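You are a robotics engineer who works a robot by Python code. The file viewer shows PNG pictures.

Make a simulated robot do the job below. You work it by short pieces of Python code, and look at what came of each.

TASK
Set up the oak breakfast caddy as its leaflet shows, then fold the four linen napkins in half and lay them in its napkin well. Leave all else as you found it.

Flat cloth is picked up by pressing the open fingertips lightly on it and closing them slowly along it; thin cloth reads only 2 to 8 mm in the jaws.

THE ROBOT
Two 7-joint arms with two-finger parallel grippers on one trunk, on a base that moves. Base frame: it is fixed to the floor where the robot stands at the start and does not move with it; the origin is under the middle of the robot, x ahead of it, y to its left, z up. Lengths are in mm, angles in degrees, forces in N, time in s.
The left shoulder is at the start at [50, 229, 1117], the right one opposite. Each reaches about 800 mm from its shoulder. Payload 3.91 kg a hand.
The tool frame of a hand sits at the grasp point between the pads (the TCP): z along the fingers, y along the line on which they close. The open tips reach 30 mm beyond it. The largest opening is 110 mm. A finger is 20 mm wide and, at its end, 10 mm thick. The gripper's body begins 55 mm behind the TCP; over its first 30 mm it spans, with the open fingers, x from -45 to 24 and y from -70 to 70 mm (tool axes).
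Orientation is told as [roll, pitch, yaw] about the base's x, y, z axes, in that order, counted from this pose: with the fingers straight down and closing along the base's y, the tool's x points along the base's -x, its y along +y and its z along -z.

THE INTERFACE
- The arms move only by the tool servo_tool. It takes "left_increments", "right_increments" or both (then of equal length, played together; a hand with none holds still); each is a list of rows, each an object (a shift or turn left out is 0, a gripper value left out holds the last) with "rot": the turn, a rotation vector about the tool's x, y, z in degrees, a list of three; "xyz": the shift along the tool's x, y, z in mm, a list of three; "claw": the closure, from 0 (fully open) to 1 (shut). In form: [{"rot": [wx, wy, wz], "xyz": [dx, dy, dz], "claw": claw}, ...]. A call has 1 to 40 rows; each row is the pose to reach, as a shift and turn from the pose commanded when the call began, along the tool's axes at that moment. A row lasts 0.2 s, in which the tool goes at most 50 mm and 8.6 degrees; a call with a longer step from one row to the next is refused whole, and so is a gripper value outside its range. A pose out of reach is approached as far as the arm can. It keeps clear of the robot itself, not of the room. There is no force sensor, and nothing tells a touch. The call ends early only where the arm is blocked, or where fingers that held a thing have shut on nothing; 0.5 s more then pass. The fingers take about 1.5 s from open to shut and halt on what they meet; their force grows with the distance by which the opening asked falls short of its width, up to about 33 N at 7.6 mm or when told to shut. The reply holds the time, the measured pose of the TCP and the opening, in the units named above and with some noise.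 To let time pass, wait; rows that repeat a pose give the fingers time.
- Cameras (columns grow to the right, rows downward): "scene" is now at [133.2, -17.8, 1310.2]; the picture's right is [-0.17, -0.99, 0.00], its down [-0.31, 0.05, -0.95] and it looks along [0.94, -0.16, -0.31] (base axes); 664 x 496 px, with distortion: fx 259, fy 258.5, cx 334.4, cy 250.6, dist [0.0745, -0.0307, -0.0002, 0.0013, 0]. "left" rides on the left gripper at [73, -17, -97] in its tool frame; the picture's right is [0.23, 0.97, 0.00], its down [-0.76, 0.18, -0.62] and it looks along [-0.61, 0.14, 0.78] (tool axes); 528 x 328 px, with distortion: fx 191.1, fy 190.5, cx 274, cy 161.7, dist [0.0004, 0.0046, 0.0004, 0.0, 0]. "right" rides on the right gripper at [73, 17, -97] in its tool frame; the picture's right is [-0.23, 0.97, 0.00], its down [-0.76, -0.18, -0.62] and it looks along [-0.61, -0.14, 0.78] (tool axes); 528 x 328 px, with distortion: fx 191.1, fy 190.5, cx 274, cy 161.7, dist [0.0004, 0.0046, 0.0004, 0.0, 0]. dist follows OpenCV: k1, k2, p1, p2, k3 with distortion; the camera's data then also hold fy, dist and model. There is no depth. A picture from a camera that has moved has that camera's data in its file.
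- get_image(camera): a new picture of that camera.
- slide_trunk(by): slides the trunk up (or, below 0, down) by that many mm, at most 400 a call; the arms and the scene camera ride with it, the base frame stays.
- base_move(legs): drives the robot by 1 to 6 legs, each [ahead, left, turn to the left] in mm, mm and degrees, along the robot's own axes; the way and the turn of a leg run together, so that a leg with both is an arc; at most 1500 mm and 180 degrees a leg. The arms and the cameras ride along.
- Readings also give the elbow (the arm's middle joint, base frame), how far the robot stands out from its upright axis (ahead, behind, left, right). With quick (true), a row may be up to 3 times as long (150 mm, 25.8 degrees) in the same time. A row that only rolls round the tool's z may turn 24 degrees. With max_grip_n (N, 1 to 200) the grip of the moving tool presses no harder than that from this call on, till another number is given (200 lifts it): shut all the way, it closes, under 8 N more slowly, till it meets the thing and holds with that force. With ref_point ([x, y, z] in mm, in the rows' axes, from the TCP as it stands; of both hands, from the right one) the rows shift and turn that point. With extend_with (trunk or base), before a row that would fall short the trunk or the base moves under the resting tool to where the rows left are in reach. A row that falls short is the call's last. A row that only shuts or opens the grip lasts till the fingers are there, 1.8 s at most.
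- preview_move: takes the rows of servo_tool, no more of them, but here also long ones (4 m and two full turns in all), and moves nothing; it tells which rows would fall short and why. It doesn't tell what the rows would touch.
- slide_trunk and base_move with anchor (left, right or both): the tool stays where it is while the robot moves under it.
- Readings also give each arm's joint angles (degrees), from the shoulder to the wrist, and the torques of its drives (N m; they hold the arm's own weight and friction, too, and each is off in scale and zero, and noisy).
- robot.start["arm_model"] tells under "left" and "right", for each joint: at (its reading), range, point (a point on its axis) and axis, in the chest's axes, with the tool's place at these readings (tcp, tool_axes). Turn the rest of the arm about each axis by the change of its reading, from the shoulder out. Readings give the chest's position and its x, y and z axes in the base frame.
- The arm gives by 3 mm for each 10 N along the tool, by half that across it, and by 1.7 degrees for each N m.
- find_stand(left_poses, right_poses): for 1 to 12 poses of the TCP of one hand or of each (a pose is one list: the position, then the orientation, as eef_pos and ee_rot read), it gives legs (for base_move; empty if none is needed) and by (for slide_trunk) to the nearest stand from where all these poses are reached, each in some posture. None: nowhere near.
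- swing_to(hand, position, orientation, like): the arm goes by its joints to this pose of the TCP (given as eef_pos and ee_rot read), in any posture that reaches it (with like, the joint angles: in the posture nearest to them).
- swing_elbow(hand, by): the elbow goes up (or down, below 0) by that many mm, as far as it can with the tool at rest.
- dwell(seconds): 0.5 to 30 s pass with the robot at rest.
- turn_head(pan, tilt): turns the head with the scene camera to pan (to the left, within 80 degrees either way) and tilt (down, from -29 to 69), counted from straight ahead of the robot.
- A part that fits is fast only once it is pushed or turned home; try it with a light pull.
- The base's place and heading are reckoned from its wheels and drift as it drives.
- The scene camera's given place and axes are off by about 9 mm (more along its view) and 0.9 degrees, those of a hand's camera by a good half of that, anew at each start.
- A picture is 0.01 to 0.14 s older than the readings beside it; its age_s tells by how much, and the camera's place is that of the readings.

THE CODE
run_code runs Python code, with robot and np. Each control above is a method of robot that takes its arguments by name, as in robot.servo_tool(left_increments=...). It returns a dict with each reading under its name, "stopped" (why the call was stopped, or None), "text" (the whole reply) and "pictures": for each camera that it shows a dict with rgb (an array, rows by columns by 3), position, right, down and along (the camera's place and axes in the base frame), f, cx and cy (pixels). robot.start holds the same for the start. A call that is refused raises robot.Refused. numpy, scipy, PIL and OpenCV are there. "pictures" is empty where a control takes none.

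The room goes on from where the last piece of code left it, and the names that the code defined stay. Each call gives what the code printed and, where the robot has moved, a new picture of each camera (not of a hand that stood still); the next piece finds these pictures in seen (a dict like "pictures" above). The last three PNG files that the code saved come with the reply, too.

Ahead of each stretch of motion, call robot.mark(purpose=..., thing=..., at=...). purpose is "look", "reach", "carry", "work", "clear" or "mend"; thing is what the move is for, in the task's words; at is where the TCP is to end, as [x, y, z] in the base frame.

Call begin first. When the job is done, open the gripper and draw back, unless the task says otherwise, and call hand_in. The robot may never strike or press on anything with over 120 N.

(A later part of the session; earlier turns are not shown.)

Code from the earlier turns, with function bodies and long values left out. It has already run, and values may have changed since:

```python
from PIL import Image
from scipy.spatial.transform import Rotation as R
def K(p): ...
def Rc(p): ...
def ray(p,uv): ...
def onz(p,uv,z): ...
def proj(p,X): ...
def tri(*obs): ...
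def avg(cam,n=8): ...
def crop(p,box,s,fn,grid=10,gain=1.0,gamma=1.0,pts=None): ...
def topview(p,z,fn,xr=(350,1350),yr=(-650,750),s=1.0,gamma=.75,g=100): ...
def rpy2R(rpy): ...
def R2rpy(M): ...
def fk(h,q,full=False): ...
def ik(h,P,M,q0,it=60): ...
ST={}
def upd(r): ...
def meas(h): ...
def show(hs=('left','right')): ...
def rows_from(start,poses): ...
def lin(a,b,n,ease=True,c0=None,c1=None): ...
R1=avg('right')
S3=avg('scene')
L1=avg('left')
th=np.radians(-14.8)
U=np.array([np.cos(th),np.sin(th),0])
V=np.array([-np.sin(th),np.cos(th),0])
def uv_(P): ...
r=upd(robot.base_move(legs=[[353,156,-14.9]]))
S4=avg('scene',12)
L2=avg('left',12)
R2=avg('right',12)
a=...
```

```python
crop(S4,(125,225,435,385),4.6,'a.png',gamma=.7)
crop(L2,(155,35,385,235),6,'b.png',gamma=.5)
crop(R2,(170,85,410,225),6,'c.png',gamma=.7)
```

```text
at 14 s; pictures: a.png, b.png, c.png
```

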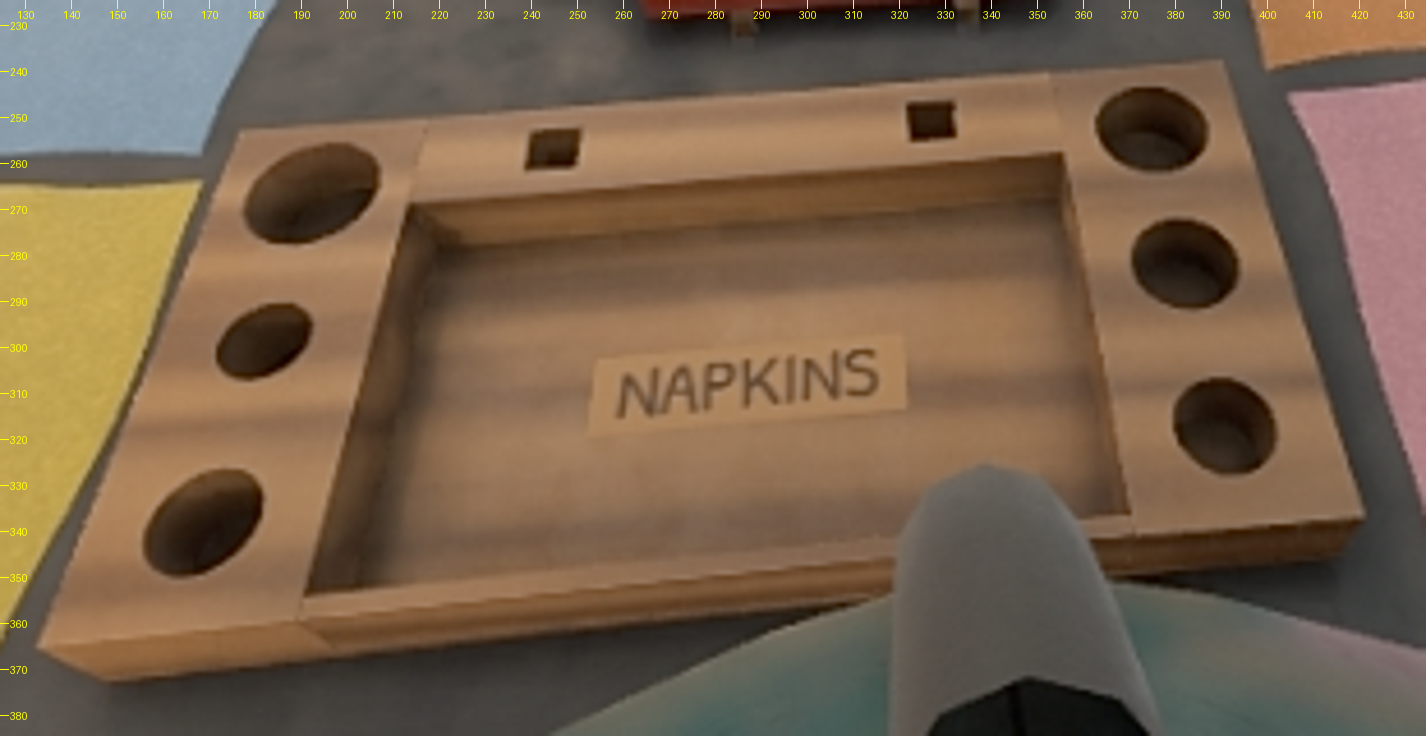

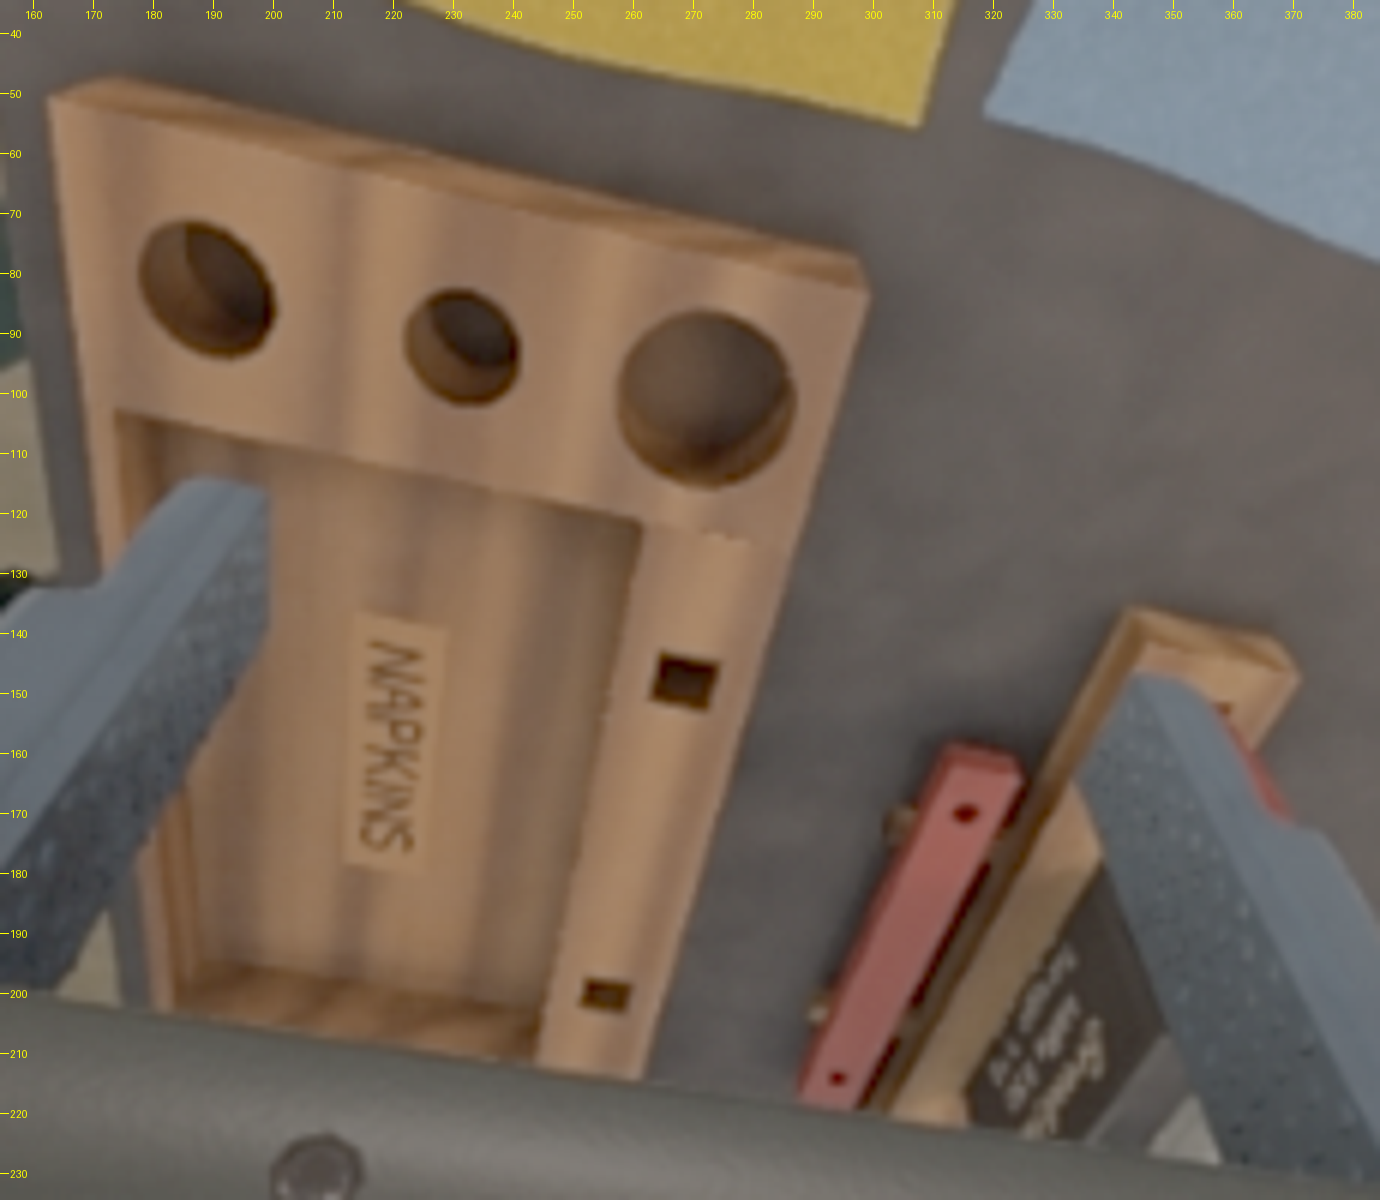

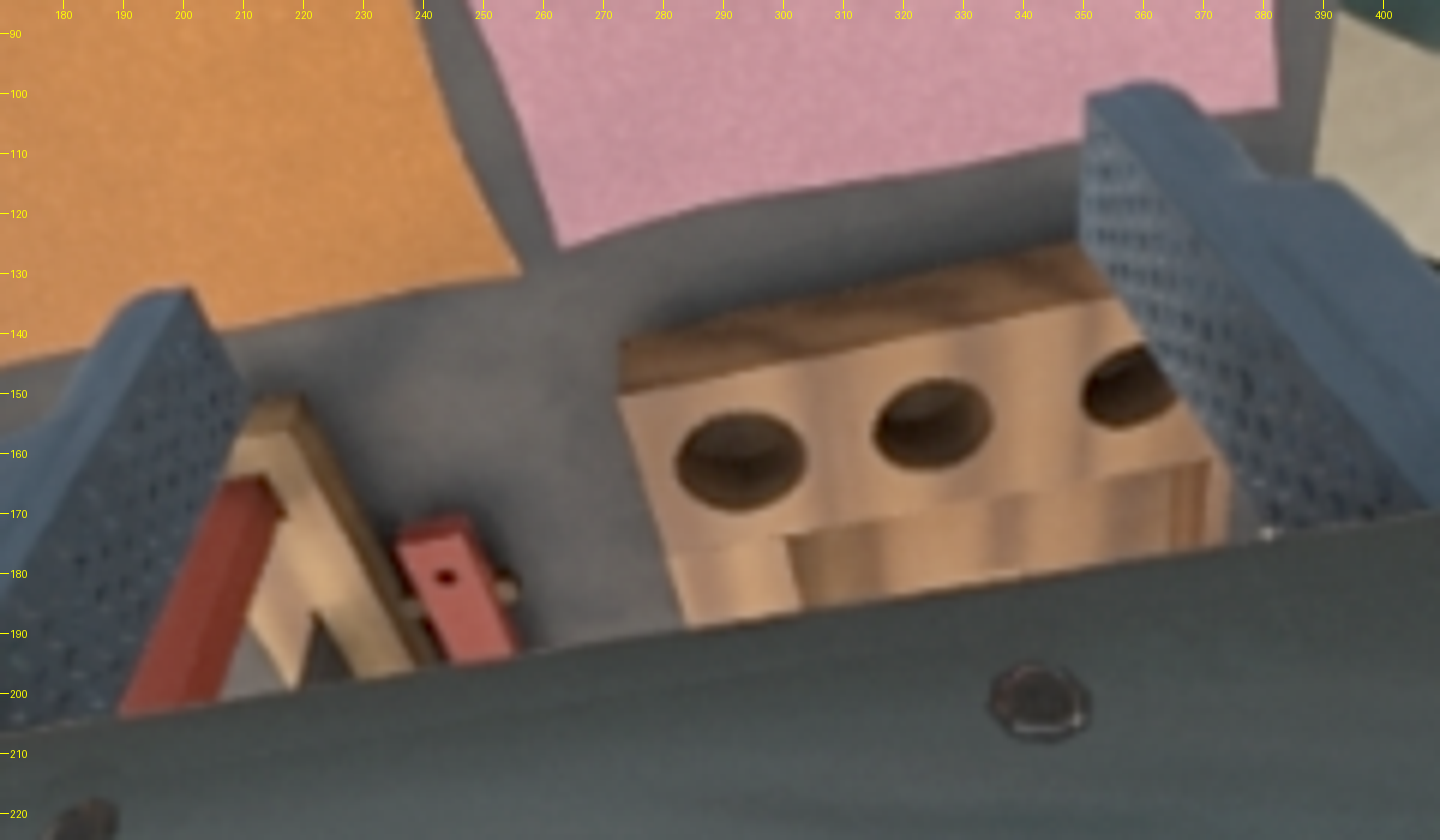

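```python
from scipy.optimize import least_squares
def Rz(a): return R.from_euler('z',a,degrees=True).as_matrix()
for h,p in(('left',L2),('right',R2)):
    P,M=meas(h)
    print(h,proj(p,[P+M@np.array([x,y,30.]) for y in(-55,55) for x in(-10,10)]).round(1).tolist())
    print('  cam in tool',(M.T@(p['position']-P)).round(2),(M.T@Rc(p)).T.round(4).tolist())
crop(R2,(160,90,400,200),6,'a.png',gamma=.6)
crop(L2,(150,100,390,210),6,'b.png',gamma=.45)
```

```text
left [[200.6, 130.5], [200.4, 105.7], [335.7, 156.8], [346.7, 136.7]]
  cam in tool [ 72.3  -17.34 -97.58] [[0.2275, 0.9738, -0.0005], [-0.761, 0.1774, -0.6241], [-0.6076, 0.1423, 0.7814]]
right [[213.2, 157.1], [202.4, 137.1], [348.5, 130.9], [348.8, 106.1]]
  cam in tool [ 72.41  16.77 -97.5 ] [[-0.2275, 0.9738, 0.0021], [-0.7623, -0.1768, -0.6226], [-0.6059, -0.1433, 0.7825]]
at 14 s; pictures: a.png, b.png
```

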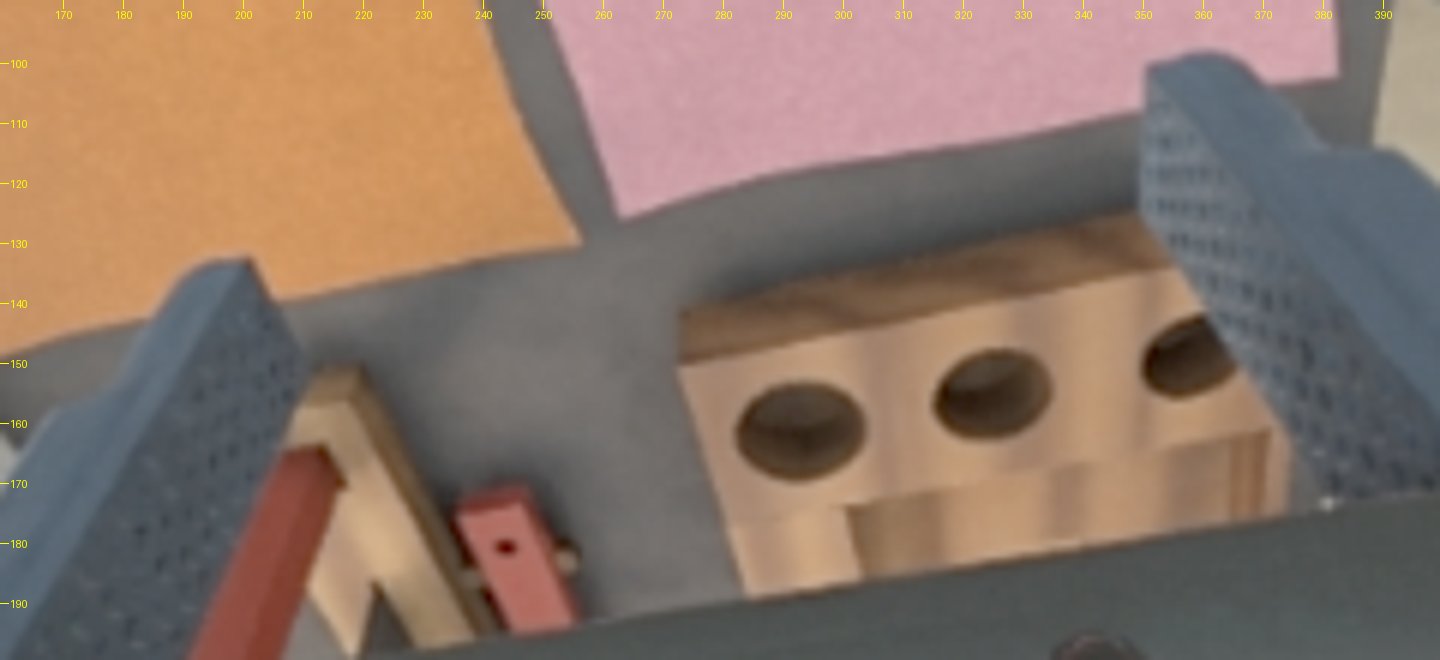

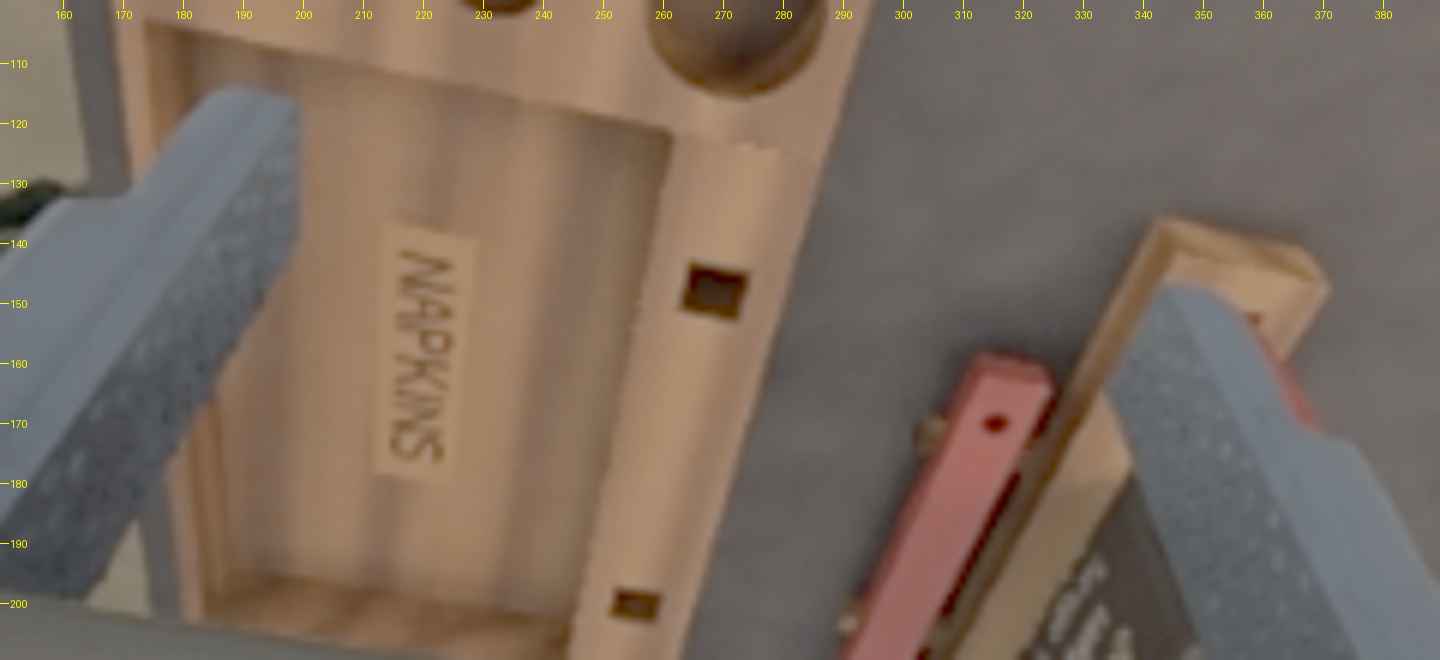

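```python
CAMT={'left':(np.array([72.4,-17.05,-97.5]),None),'right':(np.array([72.4,17.05,-97.5]),None)}
for h,p in(('left',L2),('right',R2)):
    P,M=meas(h);CAMT[h]=(M.T@(p['position']-P),M.T@Rc(p))
IM={}  # name -> dict(p,cam,stand,obs)
def addim(n,p,cam,stand,obs): IM[n]=dict(p=p,cam=cam,stand=stand,obs=obs)
PR={} # name -> (init, sigma)
def par(n,v,s=None): PR[n]=(np.atleast_1d(np.array(v,float)),s)
for c in('scene','left','right'):
    par('mt_'+c,[0,0,0],[5,5,8] if c=='scene' else 4); par('mr_'+c,[0,0,0],.6 if c=='scene' else .4)
par('tip',[9.5,30,55.1],[1,1,.4])
c0=673*U+239.5*V
par('st0',[c0[0],c0[1],-14.8]);par('st1',[c0[0],c0[1],-14.8])
for n,v in dict(zt=820,zc=858,ca=213,cb=106,wa=135,wn=-98,wf=59,su=84.5,sv=81.5,sh=10.5,hv=175,hu=70.5,zr=850,zp=965,zd=990,zb=930,zl=843).items(): par(n,v)
par('rack',[254,-52.5,0],[50,50,2]);par('rk',[170,28]);par('pv',141.5);par('ph',10);par('dv',3);par('bw',75);par('rail',[203,-49,0],[50,50,2]);par('rv',84)
def model(g):
    f=lambda n:g[n][0]
    X={};zc=f('zc')
    for sv_,a in((1,'L'),(-1,'R')):
        X['cN'+a]=(-f('cb'),sv_*f('ca'),zc);X['cF'+a]=(f('cb'),sv_*f('ca'),zc)
        X['cN'+a+'b']=(-f('cb'),sv_*f('ca'),f('zt'));X['cF'+a+'b']=(f('cb'),sv_*f('ca'),f('zt'))
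        X['wN'+a]=(f('wn'),sv_*f('wa'),zc);X['wF'+a]=(f('wf'),sv_*f('wa'),zc)
        X['s'+a]=(f('su'),sv_*f('sv'),zc)
        for k,b in((1,'B'),(0,'M'),(-1,'F')): X['h'+a+b]=(k*f('hu'),sv_*f('hv'),zc)
        rk=g['rack'];Q=Rz(rk[2]);o=np.array([rk[0],rk[1],0])
        T=lambda u,v,z:o+Q@np.array([u,v,z])
        X['rN'+a]=T(-g['rk'][1],sv_*g['rk'][0],f('zr'));X['rF'+a]=T(g['rk'][1],sv_*g['rk'][0],f('zr'))
        X['rN'+a+'b']=T(-g['rk'][1],sv_*g['rk'][0],f('zt'))
        X['d'+a]=T(0,sv_*(f('pv')+f('dv')),f('zd'))
        X['p'+a+'no']=T(-f('ph'),sv_*(f('pv')+f('ph')),f('zp'));X['p'+a+'ni']=T(-f('ph'),sv_*(f('pv')-f('ph')),f('zp'))
        X['p'+a+'fo']=T(f('ph'),sv_*(f('pv')+f('ph')),f('zp'));X['p'+a+'fi']=T(f('ph'),sv_*(f('pv')-f('ph')),f('zp'))
        X['p'+a+'bn']=T(-f('ph'),sv_*f('pv'),f('zr'))
        X['b'+a]=T(0,sv_*f('bw'),f('zb'));X['b'+a+'b']=T(-2,sv_*f('bw'),f('zr'))
        rl=g['rail'];X['l'+a]=np.array([rl[0],rl[1],f('zl')])+Rz(rl[2])@np.array([0,sv_*f('rv'),0])
    for n in g:
        if n.startswith('n_'): X[n]=(g[n][0],g[n][1],f('zt')+1.5)
        if n.startswith('x_'): X[n]=g[n]
    return X
def corr(p,cam,g,n=None):
    M=Rc(p);pos=np.array(p['position'],float)+M@g['mt_'+cam];M=M@R.from_rotvec(g['mr_'+cam],degrees=True).as_matrix()
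    if n is not None and 'it_'+n in g: pos=pos+g['it_'+n];M=R.from_rotvec(g['ir_'+n],degrees=True).as_matrix()@M
    q=dict(p);q.update(position=pos,right=M[:,0],down=M[:,1],along=M[:,2]);return q
def T2B(st,X): return np.atleast_2d(np.array(X,float))@Rz(st[2]).T+[st[0],st[1],0]
def B2T(st,X): return (np.array(X,float)-[st[0],st[1],0])@Rz(st[2])
TIP={'left':[(199.3,139.5),(199.3,116),(334,164.5),(343.3,146.5)],'right':[(210.5,149.3),(201,132.5),(349.5,125),(350.5,100.5)]}
def toolcam(h,g):
    t,M=CAMT[h];p=dict(L2 if h=='left' else R2);p.update(position=t,right=M[:,0],down=M[:,1],along=M[:,2]);return corr(p,h,g)
G={}
EXTRA=[]
def solve(verbose=True):
    global G
    for n,d in IM.items():
        if 'it_'+n not in PR:
            par('it_'+n,[0,0,0],.6 if d['cam']=='scene' else 2);par('ir_'+n,[0,0,0],.08 if d['cam']=='scene' else .25)
        for k,px in d['obs'].items():
            if k.startswith('n_') and k not in PR: par(k,B2T(G.get(d['stand'],PR[d['stand']][0]),onz(d['p'],px,820))[:2])
    names=list(PR);sz=[len(PR[n][0]) for n in names];ix=np.r_[0,np.cumsum(sz)]
    x0=np.concatenate([G.get(n,PR[n][0]) for n in names])
    unp=lambda x:{n:x[ix[i]:ix[i+1]] for i,n in enumerate(names)}
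    def res(x,rep=False):
        g=unp(x);X=model(g);out=[]
        for n,d in IM.items():
            ks=list(d['obs'])
            if not ks: continue
            e=proj(corr(d['p'],d['cam'],g,n),T2B(g[d['stand']],[X[k] for k in ks]))-np.array([d['obs'][k] for k in ks])
            out.append(e.ravel()/.45)
            if rep: print(n,'rms %.2f'%np.sqrt((e**2).mean()),[(k,v.round(1).tolist()) for k,v in zip(ks,e) if np.abs(v).max()>1.0])
        for h in TIP:
            w,z,y=g['tip'];e=proj(toolcam(h,g),[[a*w,b*y,z] for b in(-1,1) for a in(-1,1)])-TIP[h];out.append(e.ravel()/.6)
            if rep: print('tip',h,e.round(1).tolist())
        for fn in EXTRA: out.append(fn(g))
        for n in names:
            if PR[n][1] is not None: out.append((g[n]-PR[n][0])/np.array(PR[n][1]))
        return np.concatenate(out)
    s=least_squares(res,x0,loss='soft_l1',f_scale=2,x_scale=1.0,max_nfev=40)
    G={k:v.copy() for k,v in unp(s.x).items()}
    if verbose:
        res(s.x,True);print({k:v.round(1).tolist() for k,v in G.items() if not k.startswith('n_')})
addim('S3',S3,'scene','st0',dict(cNL=(191.7,191),cNR=(365.3,212.3),cFR=(374.2,161.3),cFL=(228,147.3),cNRb=(364.5,224.3),cNLb=(198,204),sL=(269,155.7),sR=(325.3,161.3),wNL=(223,193),wFL=(247.5,158.5),wFR=(343,168.3),hLB=(235.7,154.7),hLM=(225,168.7),hLF=(213,184),hRB=(358.5,167.3),hRM=(355,182.7),hRF=(351,200.2),rNL=(273.5,133.3),rFR=(380.8,133.6),lL=(296.7,141.5),lR=(349.3,146.5),bL=(301.5,103.3),bR=(351.3,107),dR=(377.7,85),pLno=(273.3,88.8),
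  n_pNL=(378.3,232.8),n_pNR=(489.5,247.5),n_pFR=(476.3,181.3),n_pFL=(387.2,173.2),n_oNL=(385.3,169.2),n_oNR=(472.5,177.5),n_oFL=(392.2,129.5),n_bFR=(253,118.7),n_bFL=(193,112.3),n_yNR=(177,208.3)))
addim('R1',R1,'right','st0',dict(n_pNL=(251.5,148.8),n_pNR=(248,21.7),n_pFR=(83,8.5),n_pFL=(144.5,144),n_oNL=(138.5,146),n_oNR=(74.7,13.5),n_oFL=(23,141.3),cFR=(147.5,168.7),dR=(20.5,225),bR=(75.5,218.7),lR=(125.3,188.2),rFR=(66.5,160.7),hRF=(227.5,182.5),cNRb=(244.3,160.7)))
addim('L1',L1,'left','st0',dict(cFL=(490.3,147.3),cNL=(417,97),cNLb=(404.5,89.7),wNL=(383,135.3),wFL=(436.5,166),sL=(421,186),hLF=(411.7,125),hLM=(436.3,140.3),hLB=(458.7,154),lL=(431.7,207.5),rFL=(487.7,200.3),bL=(468,246),n_yFR=(494.3,125.5),n_bNR=(502.3,125.7)))
addim('S4',S4,'scene','st1',dict(cNL=(132.3,365.3),cNR=(421,336.7),cFR=(390.3,237.3),cFL=(176.5,252.8),cNLb=(147.5,373),wNL=(190.3,354),wFL=(212.7,268.8),wFR=(355.4,257.5),wNR=(370.2,336.3),sL=(244.7,256.9),sR=(327,250.7),hLB=(192.3,266.3),hLM=(182,298.6),hLF=(168.7,338),hRB=(375,252.5),hRM=(382.2,281.7),hRF=(390.8,317),
  rNL=(236.4,211.7),rFL=(239.7,196.3),rNR=(379.8,203),rFR=(376.2,188.5),lL=(273.3,219.6),lR=(345.5,215.3),bL=(271.4,171.6),bR=(339.8,167.7),dL=(229.8,147),dR=(374.5,140.4),pLno=(228.5,159.5),pLni=(238.3,159),pLfi=(240,154.6),pRni=(366.2,153.2),pRno=(376.8,152.7),pRfi=(366,148.6),pLbn=(249.2,206.2),pRbn=(367.2,199.3),bLb=(278.4,201.7),bRb=(339.3,198.3),
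  n_oNL=(399.7,239.6),n_pFL=(404.4,244.6),n_oFL=(381.2,175.8),n_yFR=(168.5,263.7),n_bNR=(168,258.3)))
addim('L2',L2,'left','st1',dict(cNL=(162.5,50.7),cFL=(299.6,83),cFLb=(297.5,77),wNL=(173.3,102.7),wFL=(261.6,121.4),sL=(268.6,148),sR=(255.4,200.3),hLF=(189,82.7),hLM=(231.5,92.4),hLB=(272.2,100.9),lL=(315.3,170),lR=(294.1,214.2),rFL=(371.2,147.3),rNLb=(342.5,135.5),n_yFR=(307.7,55.9),n_bNR=(318.2,53.7)))
addim('R2',R2,'right','st1',dict(cFR=(272.3,150.5),cFRb=(272.7,141),wFR=(300.3,173.7),wNR=(371.3,161),hRB=(293,161.3),hRM=(324.8,155),lR=(243.8,180.6),n_oNL=(256.7,130),n_pFL=(262.7,126.2),n_pNL=(382.7,102.2)))
solve()
```

```text
S3 rms 0.20 []
R1 rms 0.25 []
L1 rms 0.15 []
S4 rms 0.28 [('pRni', [1.3, 0.0])]
L2 rms 0.23 []
R2 rms 0.22 []
tip left [[0.1, -0.9], [-0.2, 0.6], [-0.1, 0.1], [0.4, 0.1]]
tip right [[0.8, 2.2], [-0.2, -0.3], [0.2, -0.6], [-0.4, -0.1]]
{'mt_scene': [-10.5, -4.3, -9.3], 'mr_scene': [-0.5, -0.8, 0.0], 'mt_left': [3.5, -5.2, -1.3], 'mr_left': [0.6, -0.7, -0.2], 'mt_right': [0.4, 3.0, 2.8], 'mr_right': [-0.3, 0.0, -0.1], 'tip': [9.3, 30.1, 55.1], 'st0': [735.0, 85.1, -15.2], 'st1': [727.0, 79.3, -15.7], 'zt': [801.9], 'zc': [844.0], 'ca': [224.7], 'cb': [109.9], 'wa': [142.4], 'wn': [-102.1], 'wf': [61.2], 'su': [86.1], 'sv': [85.1], 'sh': [328.9], 'hv': [184.4], 'hu': [72.0], 'zr': [830.2], 'zp': [957.4], 'zd': [980.5], 'zb': [918.2], 'zl': [827.9], 'rack': [272.5, -51.1, -0.5], 'rk': [179.6, 29.4], 'pv': [149.5], 'ph': [10.4], 'dv': [3.3], 'bw': [78.8], 'rail': [208.9, -50.6, -0.4], 'rv': [87.9], 'it_S3': [-0.0, 0.0, -0.0], 'ir_S3': [0.0, 0.0, 0.0], 'it_R1': [1.5, 0.0, -0.5], 'ir_R1': [0.0, 0.0, -0.3], 'it_L1': [-0.9, -0.2, -1.3], 'ir_L1': [0.1, 0.2, -0.1], 'it_S4': [0.1, 0.1, 0.1], 'ir_S4': [0.0, -0.0, -0.0], 'it_L2': [-1.8, 0.1, -0.6], 'ir_L2':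 [0.1, 0.3, 0.0], 'it_R2': [0.7, -0.9, 1.6], 'ir_R2': [0.0, 0.0, -0.1]}
at 14 s; pictures: none, as the robot has not moved
```

```python
PR.pop('sh');G.pop('sh')
def Tcam(n=None,p=None,cam=None,stand=None):
    if n is not None: d=IM[n];p,cam,stand=d['p'],d['cam'],d['stand']
    q=corr(p,cam,G,n);st=G[stand];Q=Rz(st[2]).T
    q['position']=B2T(st,q['position'])
    for k in('right','down','along'): q[k]=Q@q[k]
    return q
crop(S4,(470,120,650,300),7,'a.png',gamma=.7)
topview(Tcam('S4'),803,'b.png',xr=(-200,560),yr=(-720,650),s=1.05);
```

```text
at 14 s; pictures: a.png, b.png
```

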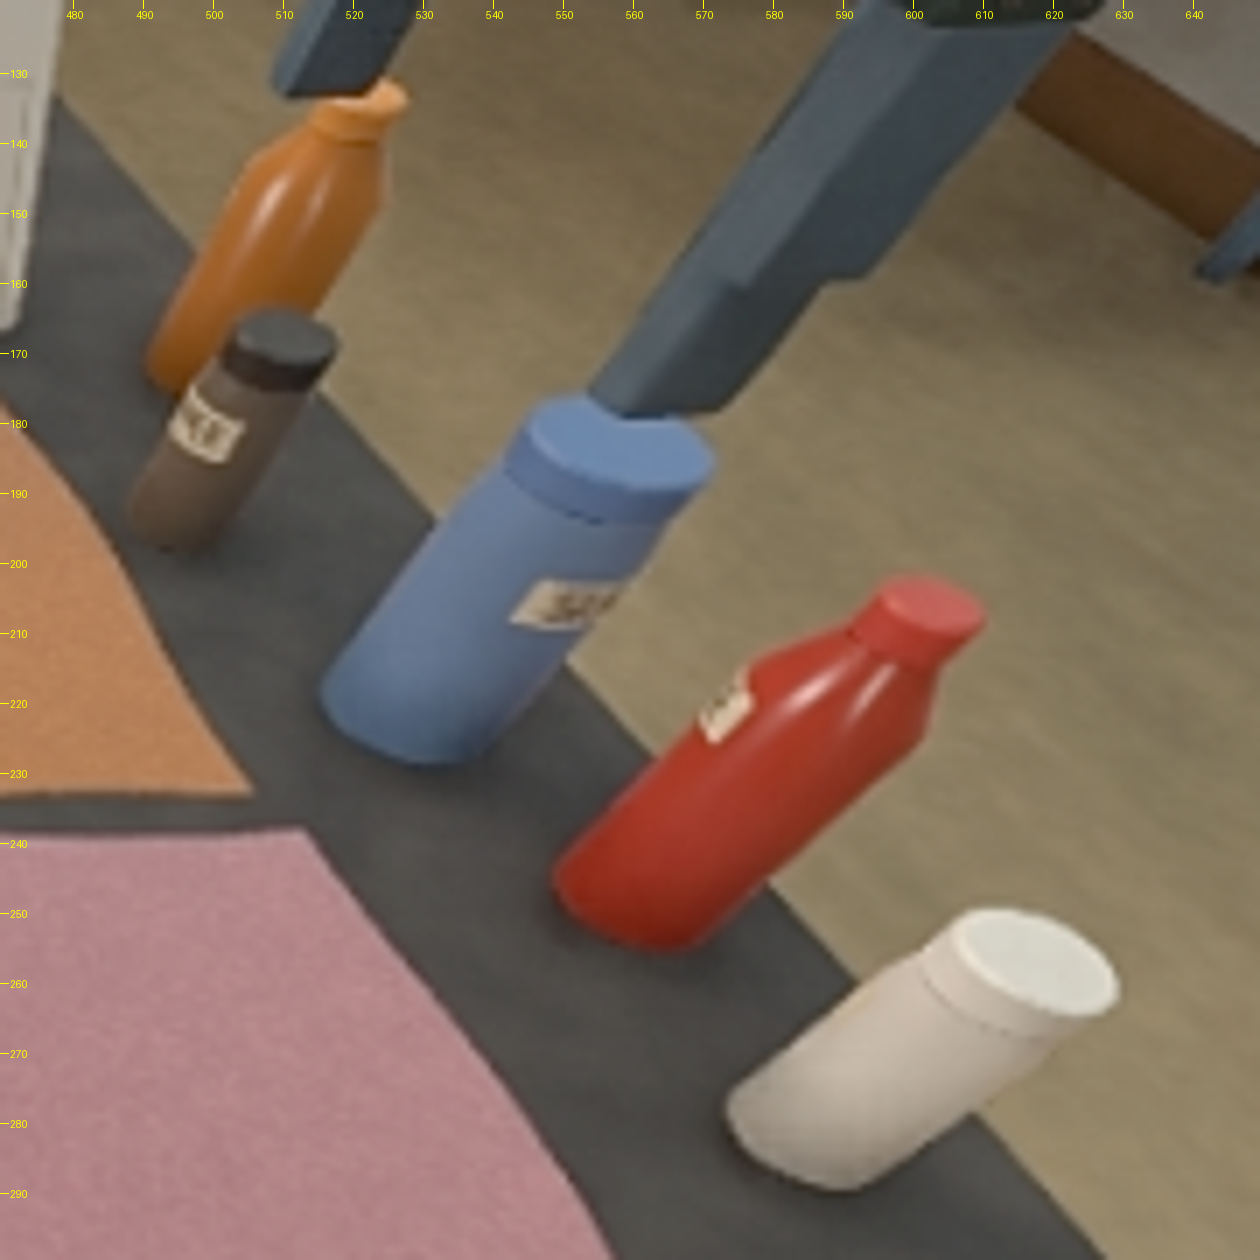

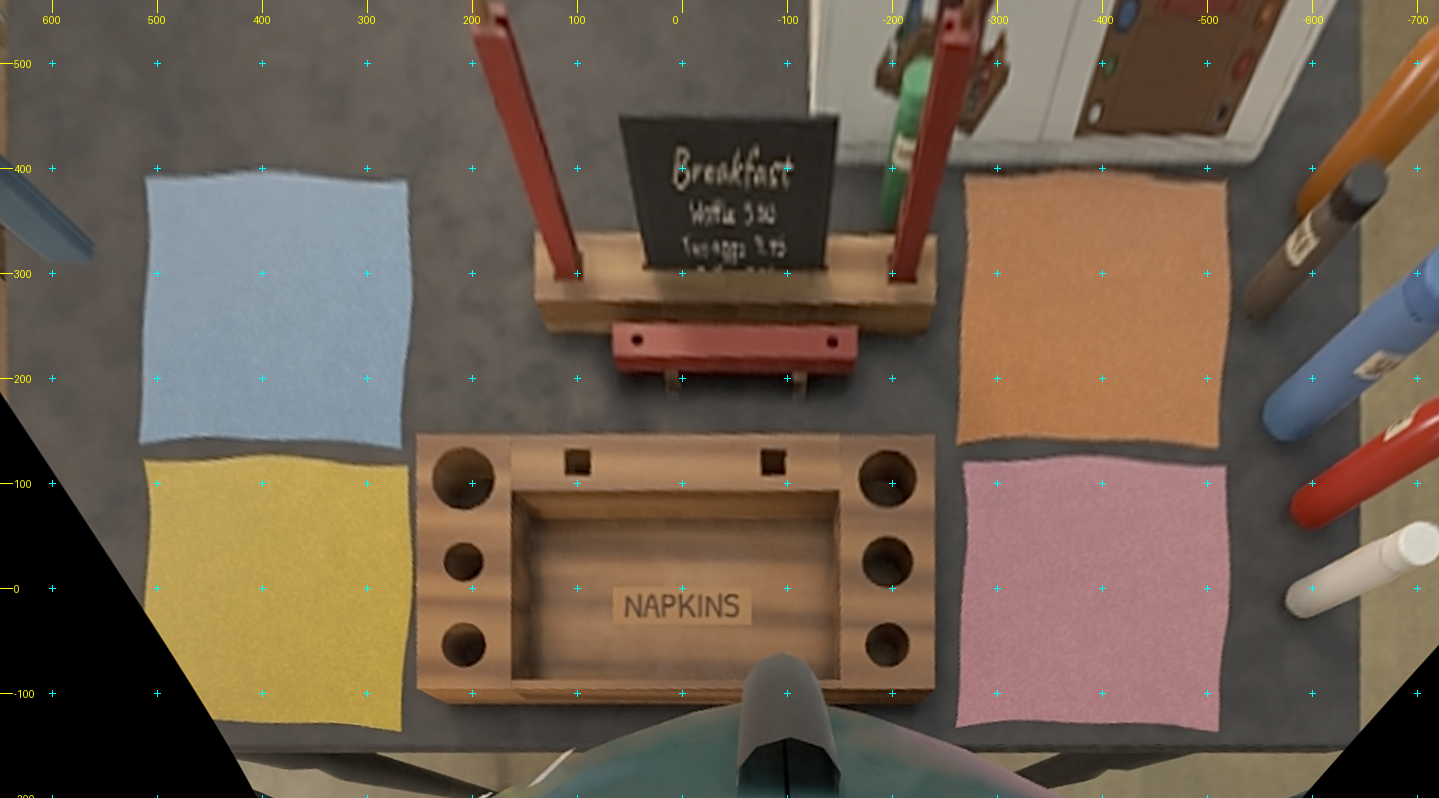

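```python
c3,c4,cR1=Tcam('S3'),Tcam('S4'),Tcam('R1')
tops={'salt':((535.5,187),(617.3,257)),'red':((538.3,150),(602.8,206.5)),'blue':((517.5,135.7),(558,183)),'pepper':((492,126.5),(510.5,168)),'orange':((512.7,101.3),(521.5,133.5))}
for k,(a,b) in tops.items(): print(k,tri((c3,a),(c4,b)))
print('green',tri((c4,(362,159.7)),(cR1,(26.3,184.3))))
print('leaflet top', tri((c3,(362.7,20)),(c4,(325.7,50.3))),tri((c3,(501.3,22)),(c4,(489.3,41.5))))
cL2=Tcam('L2');cR2=Tcam('R2')
print('well floor label',tri((c4,(253.7,302.7)),(cL2,(228.5,139.3))),tri((c4,(252.5,319.3)),(cL2,(214,136.3))))
topview(c4,844,'a.png',xr=(-130,130),yr=(-250,250),s=2.8,g=20);
rb=B2T(G['st1'],np.array(ST['chest position']));print('robot in T',rb,ST['robot x, y, heading'][2]-G['st1'][2])
```

```text
salt (array([ -11.2, -590.8,  884.9]), [0.2, 0.2])
red (array([  74.7, -596.4,  926. ]), [0.0, 0.0])
blue (array([ 165.4, -578.8,  913.5]), [0.3, 0.3])
pepper (array([ 267.5, -546. ,  887.2]), [0.2, 0.2])
orange (array([ 360.9, -603.7,  921.1]), [0.0, 0.0])
green (array([ 365.6, -200.1,  877.6]), [0.2, 0.2])
leaflet top (array([ 546.3, -121.3, 1068.1]), [1.1, 1.1]) (array([ 554.7, -541.5, 1066.5]), [0.7, 0.7])
well floor label (array([ -3.3,  65.3, 810.6]), [0.2, 0.2]) (array([-36.3,  64.2, 807.9]), [0.0, 0.0])
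robot in T [-373.34610406  -77.10093758 1116.7       ] -0.5167646665217962
at 14 s; pictures: a.png
```

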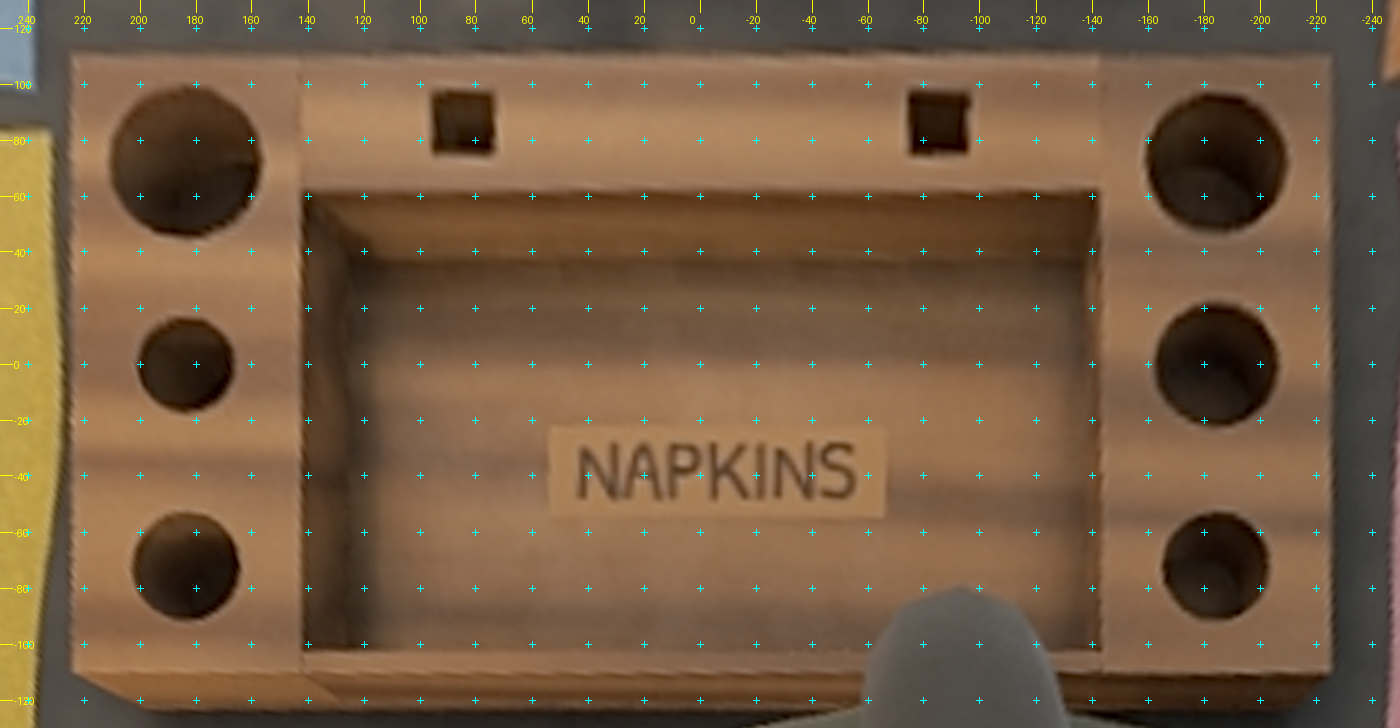

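```python
BOT={'salt':(-11.2,-590.8,884.9,34),'red':(74.7,-596.4,926,40),'blue':(165.4,-578.8,913.5,50),'pepper':(267.5,-546,887.2,34),'orange':(360.9,-603.7,921.1,46),'green':(365.6,-200.1,877.6,30)}
robot.mark(purpose="reach",thing="caddy posts",at=[739,-331,1085])
r=upd(robot.base_move(legs=[[60,0,0]]));show();print(r['chest position'],r['chest axes'])
S5=avg('scene',10);L3=avg('left',10);R3=avg('right',10)
```

```text
t 15.9 stopped None base [405.1, 93.4, -16.2] chest z 1117.0
left [911.5, 265.0, 1085.3] [0.1, 0.2, -106.0] w 110.2 q [-34.8, 129.2, 44.0, 98.6, 121.0, -87.4, -56.4] elb [704.2, 482.2, 1279.0]
right [739.1, -330.5, 1085.4] [0.0, -0.1, 73.7] w 110.2 q [-35.7, 128.6, 45.4, 98.3, 120.6, -88.1, -56.3] elb [447.9, -405.0, 1275.1]
[402.7, 89.9, 1117.0] [[0.9604, -0.2786, 0.0004], [0.2786, 0.9604, 0.0], [-0.0003, 0.0001, 1.0]]
at 16 s; pictures: scene, right, left
```

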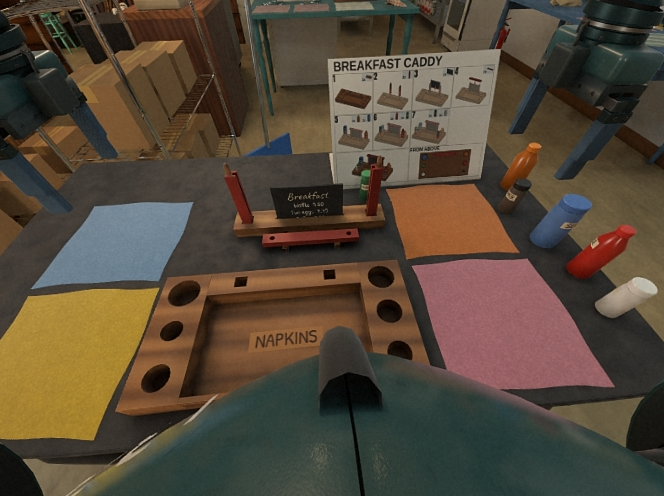

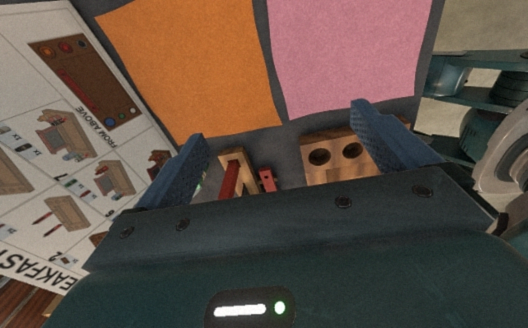

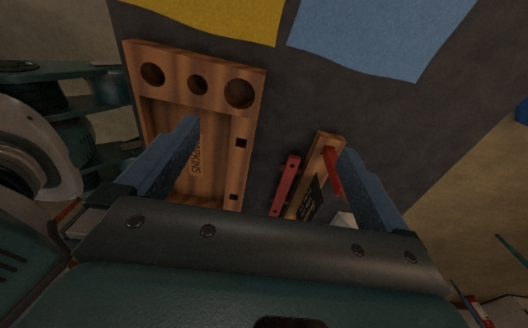

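```python
from scipy.ndimage import map_coordinates,gaussian_filter1d
HD={'hLB':27,'hLM':17,'hLF':19,'hRB':25,'hRM':22,'hRF':19,'lL':4.8,'lR':4.8}
def lum(p,w=(.5,.35,.15)): return (p['rgb'].astype(float)/255.)@np.array(w)
def edge_off(c,img,P,N,srch,pol=1):
    ts=np.linspace(-srch,srch,41);Q=P[:,None,:]+N[:,None,:]*ts[None,:,None]
    uv=proj(c,Q.reshape(-1,3));val=map_coordinates(img,[uv[:,1],uv[:,0]],order=3,mode='nearest').reshape(len(P),-1)
    g=pol*np.gradient(gaussian_filter1d(val,1,axis=1),axis=1);i=np.clip(g.argmax(1),1,39);a,b,cc=[g[np.arange(len(P)),i+k] for k in(-1,0,1)]
    off=ts[i]+np.clip(.5*(a-cc)/np.minimum(a-2*b+cc,-1e-9),-1,1)*(ts[1]-ts[0])
    return off,b
def blob(c,ctr,rad,square=False,srch=4,it=3,yaw=0,img=None):
    img=lum(c) if img is None else img;ctr=np.array(ctr,float)
    for k in range(it):
        if square:
            N=np.repeat([[1,0,0],[-1,0,0],[0,1,0],[0,-1,0.]],9,0);Tn=np.cross(N,[0,0,1]);s=np.tile(np.linspace(-.65,.65,9),4)
            N=N@Rz(yaw).T;Tn=Tn@Rz(yaw).T
            P=ctr+N*rad+Tn*s[:,None]*rad
        else:
            a=np.linspace(0,2*np.pi,48,endpoint=False);N=np.c_[np.cos(a),np.sin(a),0*a];P=ctr+N*rad
        off,b=edge_off(c,img,P,N,srch)
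        A=np.c_[N[:,:2],np.ones(len(N))]
        s=least_squares(lambda x:A@x-off,np.zeros(3),loss='cauchy',f_scale=.4)
        ctr[:2]+=s.x[:2];rad+=s.x[2];srch=max(2.5,srch*.6)
    return ctr,rad,float(np.sqrt(np.mean(s.fun**2)))
def autoobs(c,keys,srch=5,v=True):
    X=model(G);o={}
    for k in keys:
        sq=k[0]=='s'
        ctr,rad,e=blob(c,X[k],11.2 if sq else HD[k],sq,srch=min(srch,4) if k[0]=='l' else srch)
        if v: print(' ',k,(ctr-X[k])[:2].round(2),'r %.2f e %.2f'%(rad,e))
        if e<.9: o[k]=tuple(proj(c,ctr)[0])
    return o
par('st2',G['st1']);G['st2']=G['st1'].copy()
for n,p,cam,keys in(('S5',S5,'scene',['hLB','hLM','hLF','hRB','hRM','sL','sR','lL','lR']),('L3',L3,'left',['hLB','hLM','hLF','sL','sR','lL','lR']),('R3',R3,'right',['hRB','hRM','lR'])):
    print(n);addim(n,p,cam,'st2',autoobs(Tcam(p=p,cam=cam,stand='st2'),keys,7))
for n,keys in(('S4',['hLB','hLM','hLF','hRB','hRM','hRF','sL','sR','lL','lR']),('L2',['hLB','hLM','hLF','sL','sR','lL','lR']),('R2',['hRB','hRM','lR'])):
    print(n);IM[n]['obs'].update(autoobs(Tcam(n),keys,3))
solve()
def overlay(c,box,s,fn,keys=None,gamma=.7):
    X=model(G);crop(c,box,s,fn,gamma=gamma,pts=proj(c,[X[k] for k in (keys or X)]))
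overlay(Tcam('S5'),(215,145,405,300),7,'a.png')
```

```text
S5
  hLB [-0.98 -0.9 ] r 27.27 e 0.20
  hLM [-0.96 -0.92] r 17.20 e 0.21
  hLF [-1.01 -1.03] r 19.29 e 0.22
  hRB [-0.96  0.1 ] r 25.25 e 0.22
  hRM [-1.15  0.15] r 22.18 e 0.24
  sL [-0.93 -0.21] r 11.30 e 0.32
  sR [-0.77 -0.08] r 11.03 e 0.21
  lL [-0.51 -0.66] r 5.74 e 0.33
  lR [-1.12  0.01] r 5.59 e 0.27
L3
  hLB [ 2.71 -0.38] r 27.11 e 0.19
  hLM [ 2.98 -0.35] r 17.11 e 0.15
  hLF [ 3.43 -0.11] r 19.00 e 0.17
  sL [ 2.78 -0.45] r 10.97 e 0.28
  sR [ 2.75 -0.87] r 10.79 e 0.31
  lL [ 4.11 -0.25] r 5.21 e 0.17
  lR [ 3.38 -1.61] r 4.95 e 0.38
R3
  hRB [-2.28 -0.44] r 24.73 e 0.31
  hRM [-1.6  -0.92] r 21.62 e 0.38
  lR [-2.32 -0.64] r 4.67 e 0.21
S4
  hLB [ 0.2  -0.58] r 27.33 e 0.30
  hLM [-0.21 -0.78] r 17.21 e 0.24
  hLF [-0.12 -0.77] r 19.31 e 0.21
  hRB [-0.09  0.15] r 25.27 e 0.27
  hRM [-0.17  0.17] r 22.20 e 0.19
  hRF [-0.17  0.29] r 19.28 e 0.22
  sL [ 0.17 -0.45] r 11.49 e 0.32
  sR [0.28 0.2 ] r 11.21 e 0.58
  lL [ 0.2  -0.27] r 5.05 e 0.26
  lR [-0.18 -0.16] r 5.14 e 0.31
L2
  hLB [-0.1  -0.82] r 27.09 e 0.24
  hLM [-0.08 -0.87] r 17.13 e 0.19
  hLF [ 0.15 -0.84] r 19.02 e 0.17
  sL [-0.26 -0.93] r 11.03 e 0.21
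  sR [-0.43 -1.2 ] r 10.78 e 0.35
  lL [0.46 0.06] r 5.11 e 0.10
  lR [-0.19 -0.71] r 4.82 e 0.37
R2
  hRB [-0.43  1.09] r 24.86 e 0.28
  hRM [-0.57  0.72] r 21.88 e 0.25
  lR [-0.    0.51] r 4.40 e 0.12
S3 rms 0.21 []
R1 rms 0.26 []
L1 rms 0.18 []
S4 rms 0.28 [('pRni', [1.3, 0.0])]
L2 rms 0.20 []
R2 rms 0.21 []
S5 rms 0.08 []
L3 rms 0.08 []
R3 rms 0.09 []
tip left [[0.1, -0.9], [-0.2, 0.6], [-0.1, 0.1], [0.4, 0.1]]
tip right [[0.8, 2.3], [-0.1, -0.2], [0.2, -0.7], [-0.4, -0.2]]
{'mt_scene': [-11.2, -4.7, -9.2], 'mr_scene': [-0.6, -0.8, 0.1], 'mt_left': [3.7, -4.9, -1.3], 'mr_left': [0.7, -0.8, -0.2], 'mt_right': [0.5, 3.0, 2.8], 'mr_right': [-0.3, -0.0, -0.0], 'tip': [9.3, 30.1, 55.1], 'st0': [735.5, 84.9, -15.2], 'st1': [727.5, 79.5, -15.8], 'zt': [801.5], 'zc': [843.8], 'ca': [224.9], 'cb': [109.9], 'wa': [142.5], 'wn': [-102.1], 'wf': [61.2], 'su': [86.1], 'sv': [85.1], 'hv': [184.2], 'hu': [72.0], 'zr': [829.7], 'zp': [957.0], 'zd': [980.1], 'zb': [917.8], 'zl': [827.4], 'rack': [272.6, -51.1, -0.5], 'rk': [179.8, 29.4], 'pv': [149.6], 'ph': [10.4], 'dv': [3.3], 'bw': [78.8], 'rail': [209.2, -50.6, -0.6], 'rv': [87.9], 'it_S3': [-0.1, 0.0, -0.1], 'ir_S3': [-0.0, 0.0, 0.0], 'it_R1': [1.5, -0.0, -0.6], 'ir_R1': [0.0, 0.0, -0.3], 'it_L1': [-0.7, -0.1, -0.9], 'ir_L1': [0.0, 0.1, -0.1], 'it_S4': [0.1, 0.1, 0.0], 'ir_S4': [0.0, -0.0, -0.0], 'it_L2': [-1.4, 0.2, -0.7], 'ir_L2': [0.1, 0.2, -0.0], 'it_R2': [0.6, -0.9, 1.3], 'ir_R2': [0.0, 0.0, -0.2], 'st2': [726.8, 79.6, -15.8], 'it_S5': [0.1, 0.0, 0.1], 'ir_S5': [0.0, -0.0, -0.0], 'it_L3': [-1.4, 0.1, -0.1], 'ir_L3': [0.1, 0.2, -0.1], 'it_R3': [0.7, -0.1, 0.3], 'ir_R3': [0.0, -0.0, -0.1]}
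at 16 s; pictures: a.png
```

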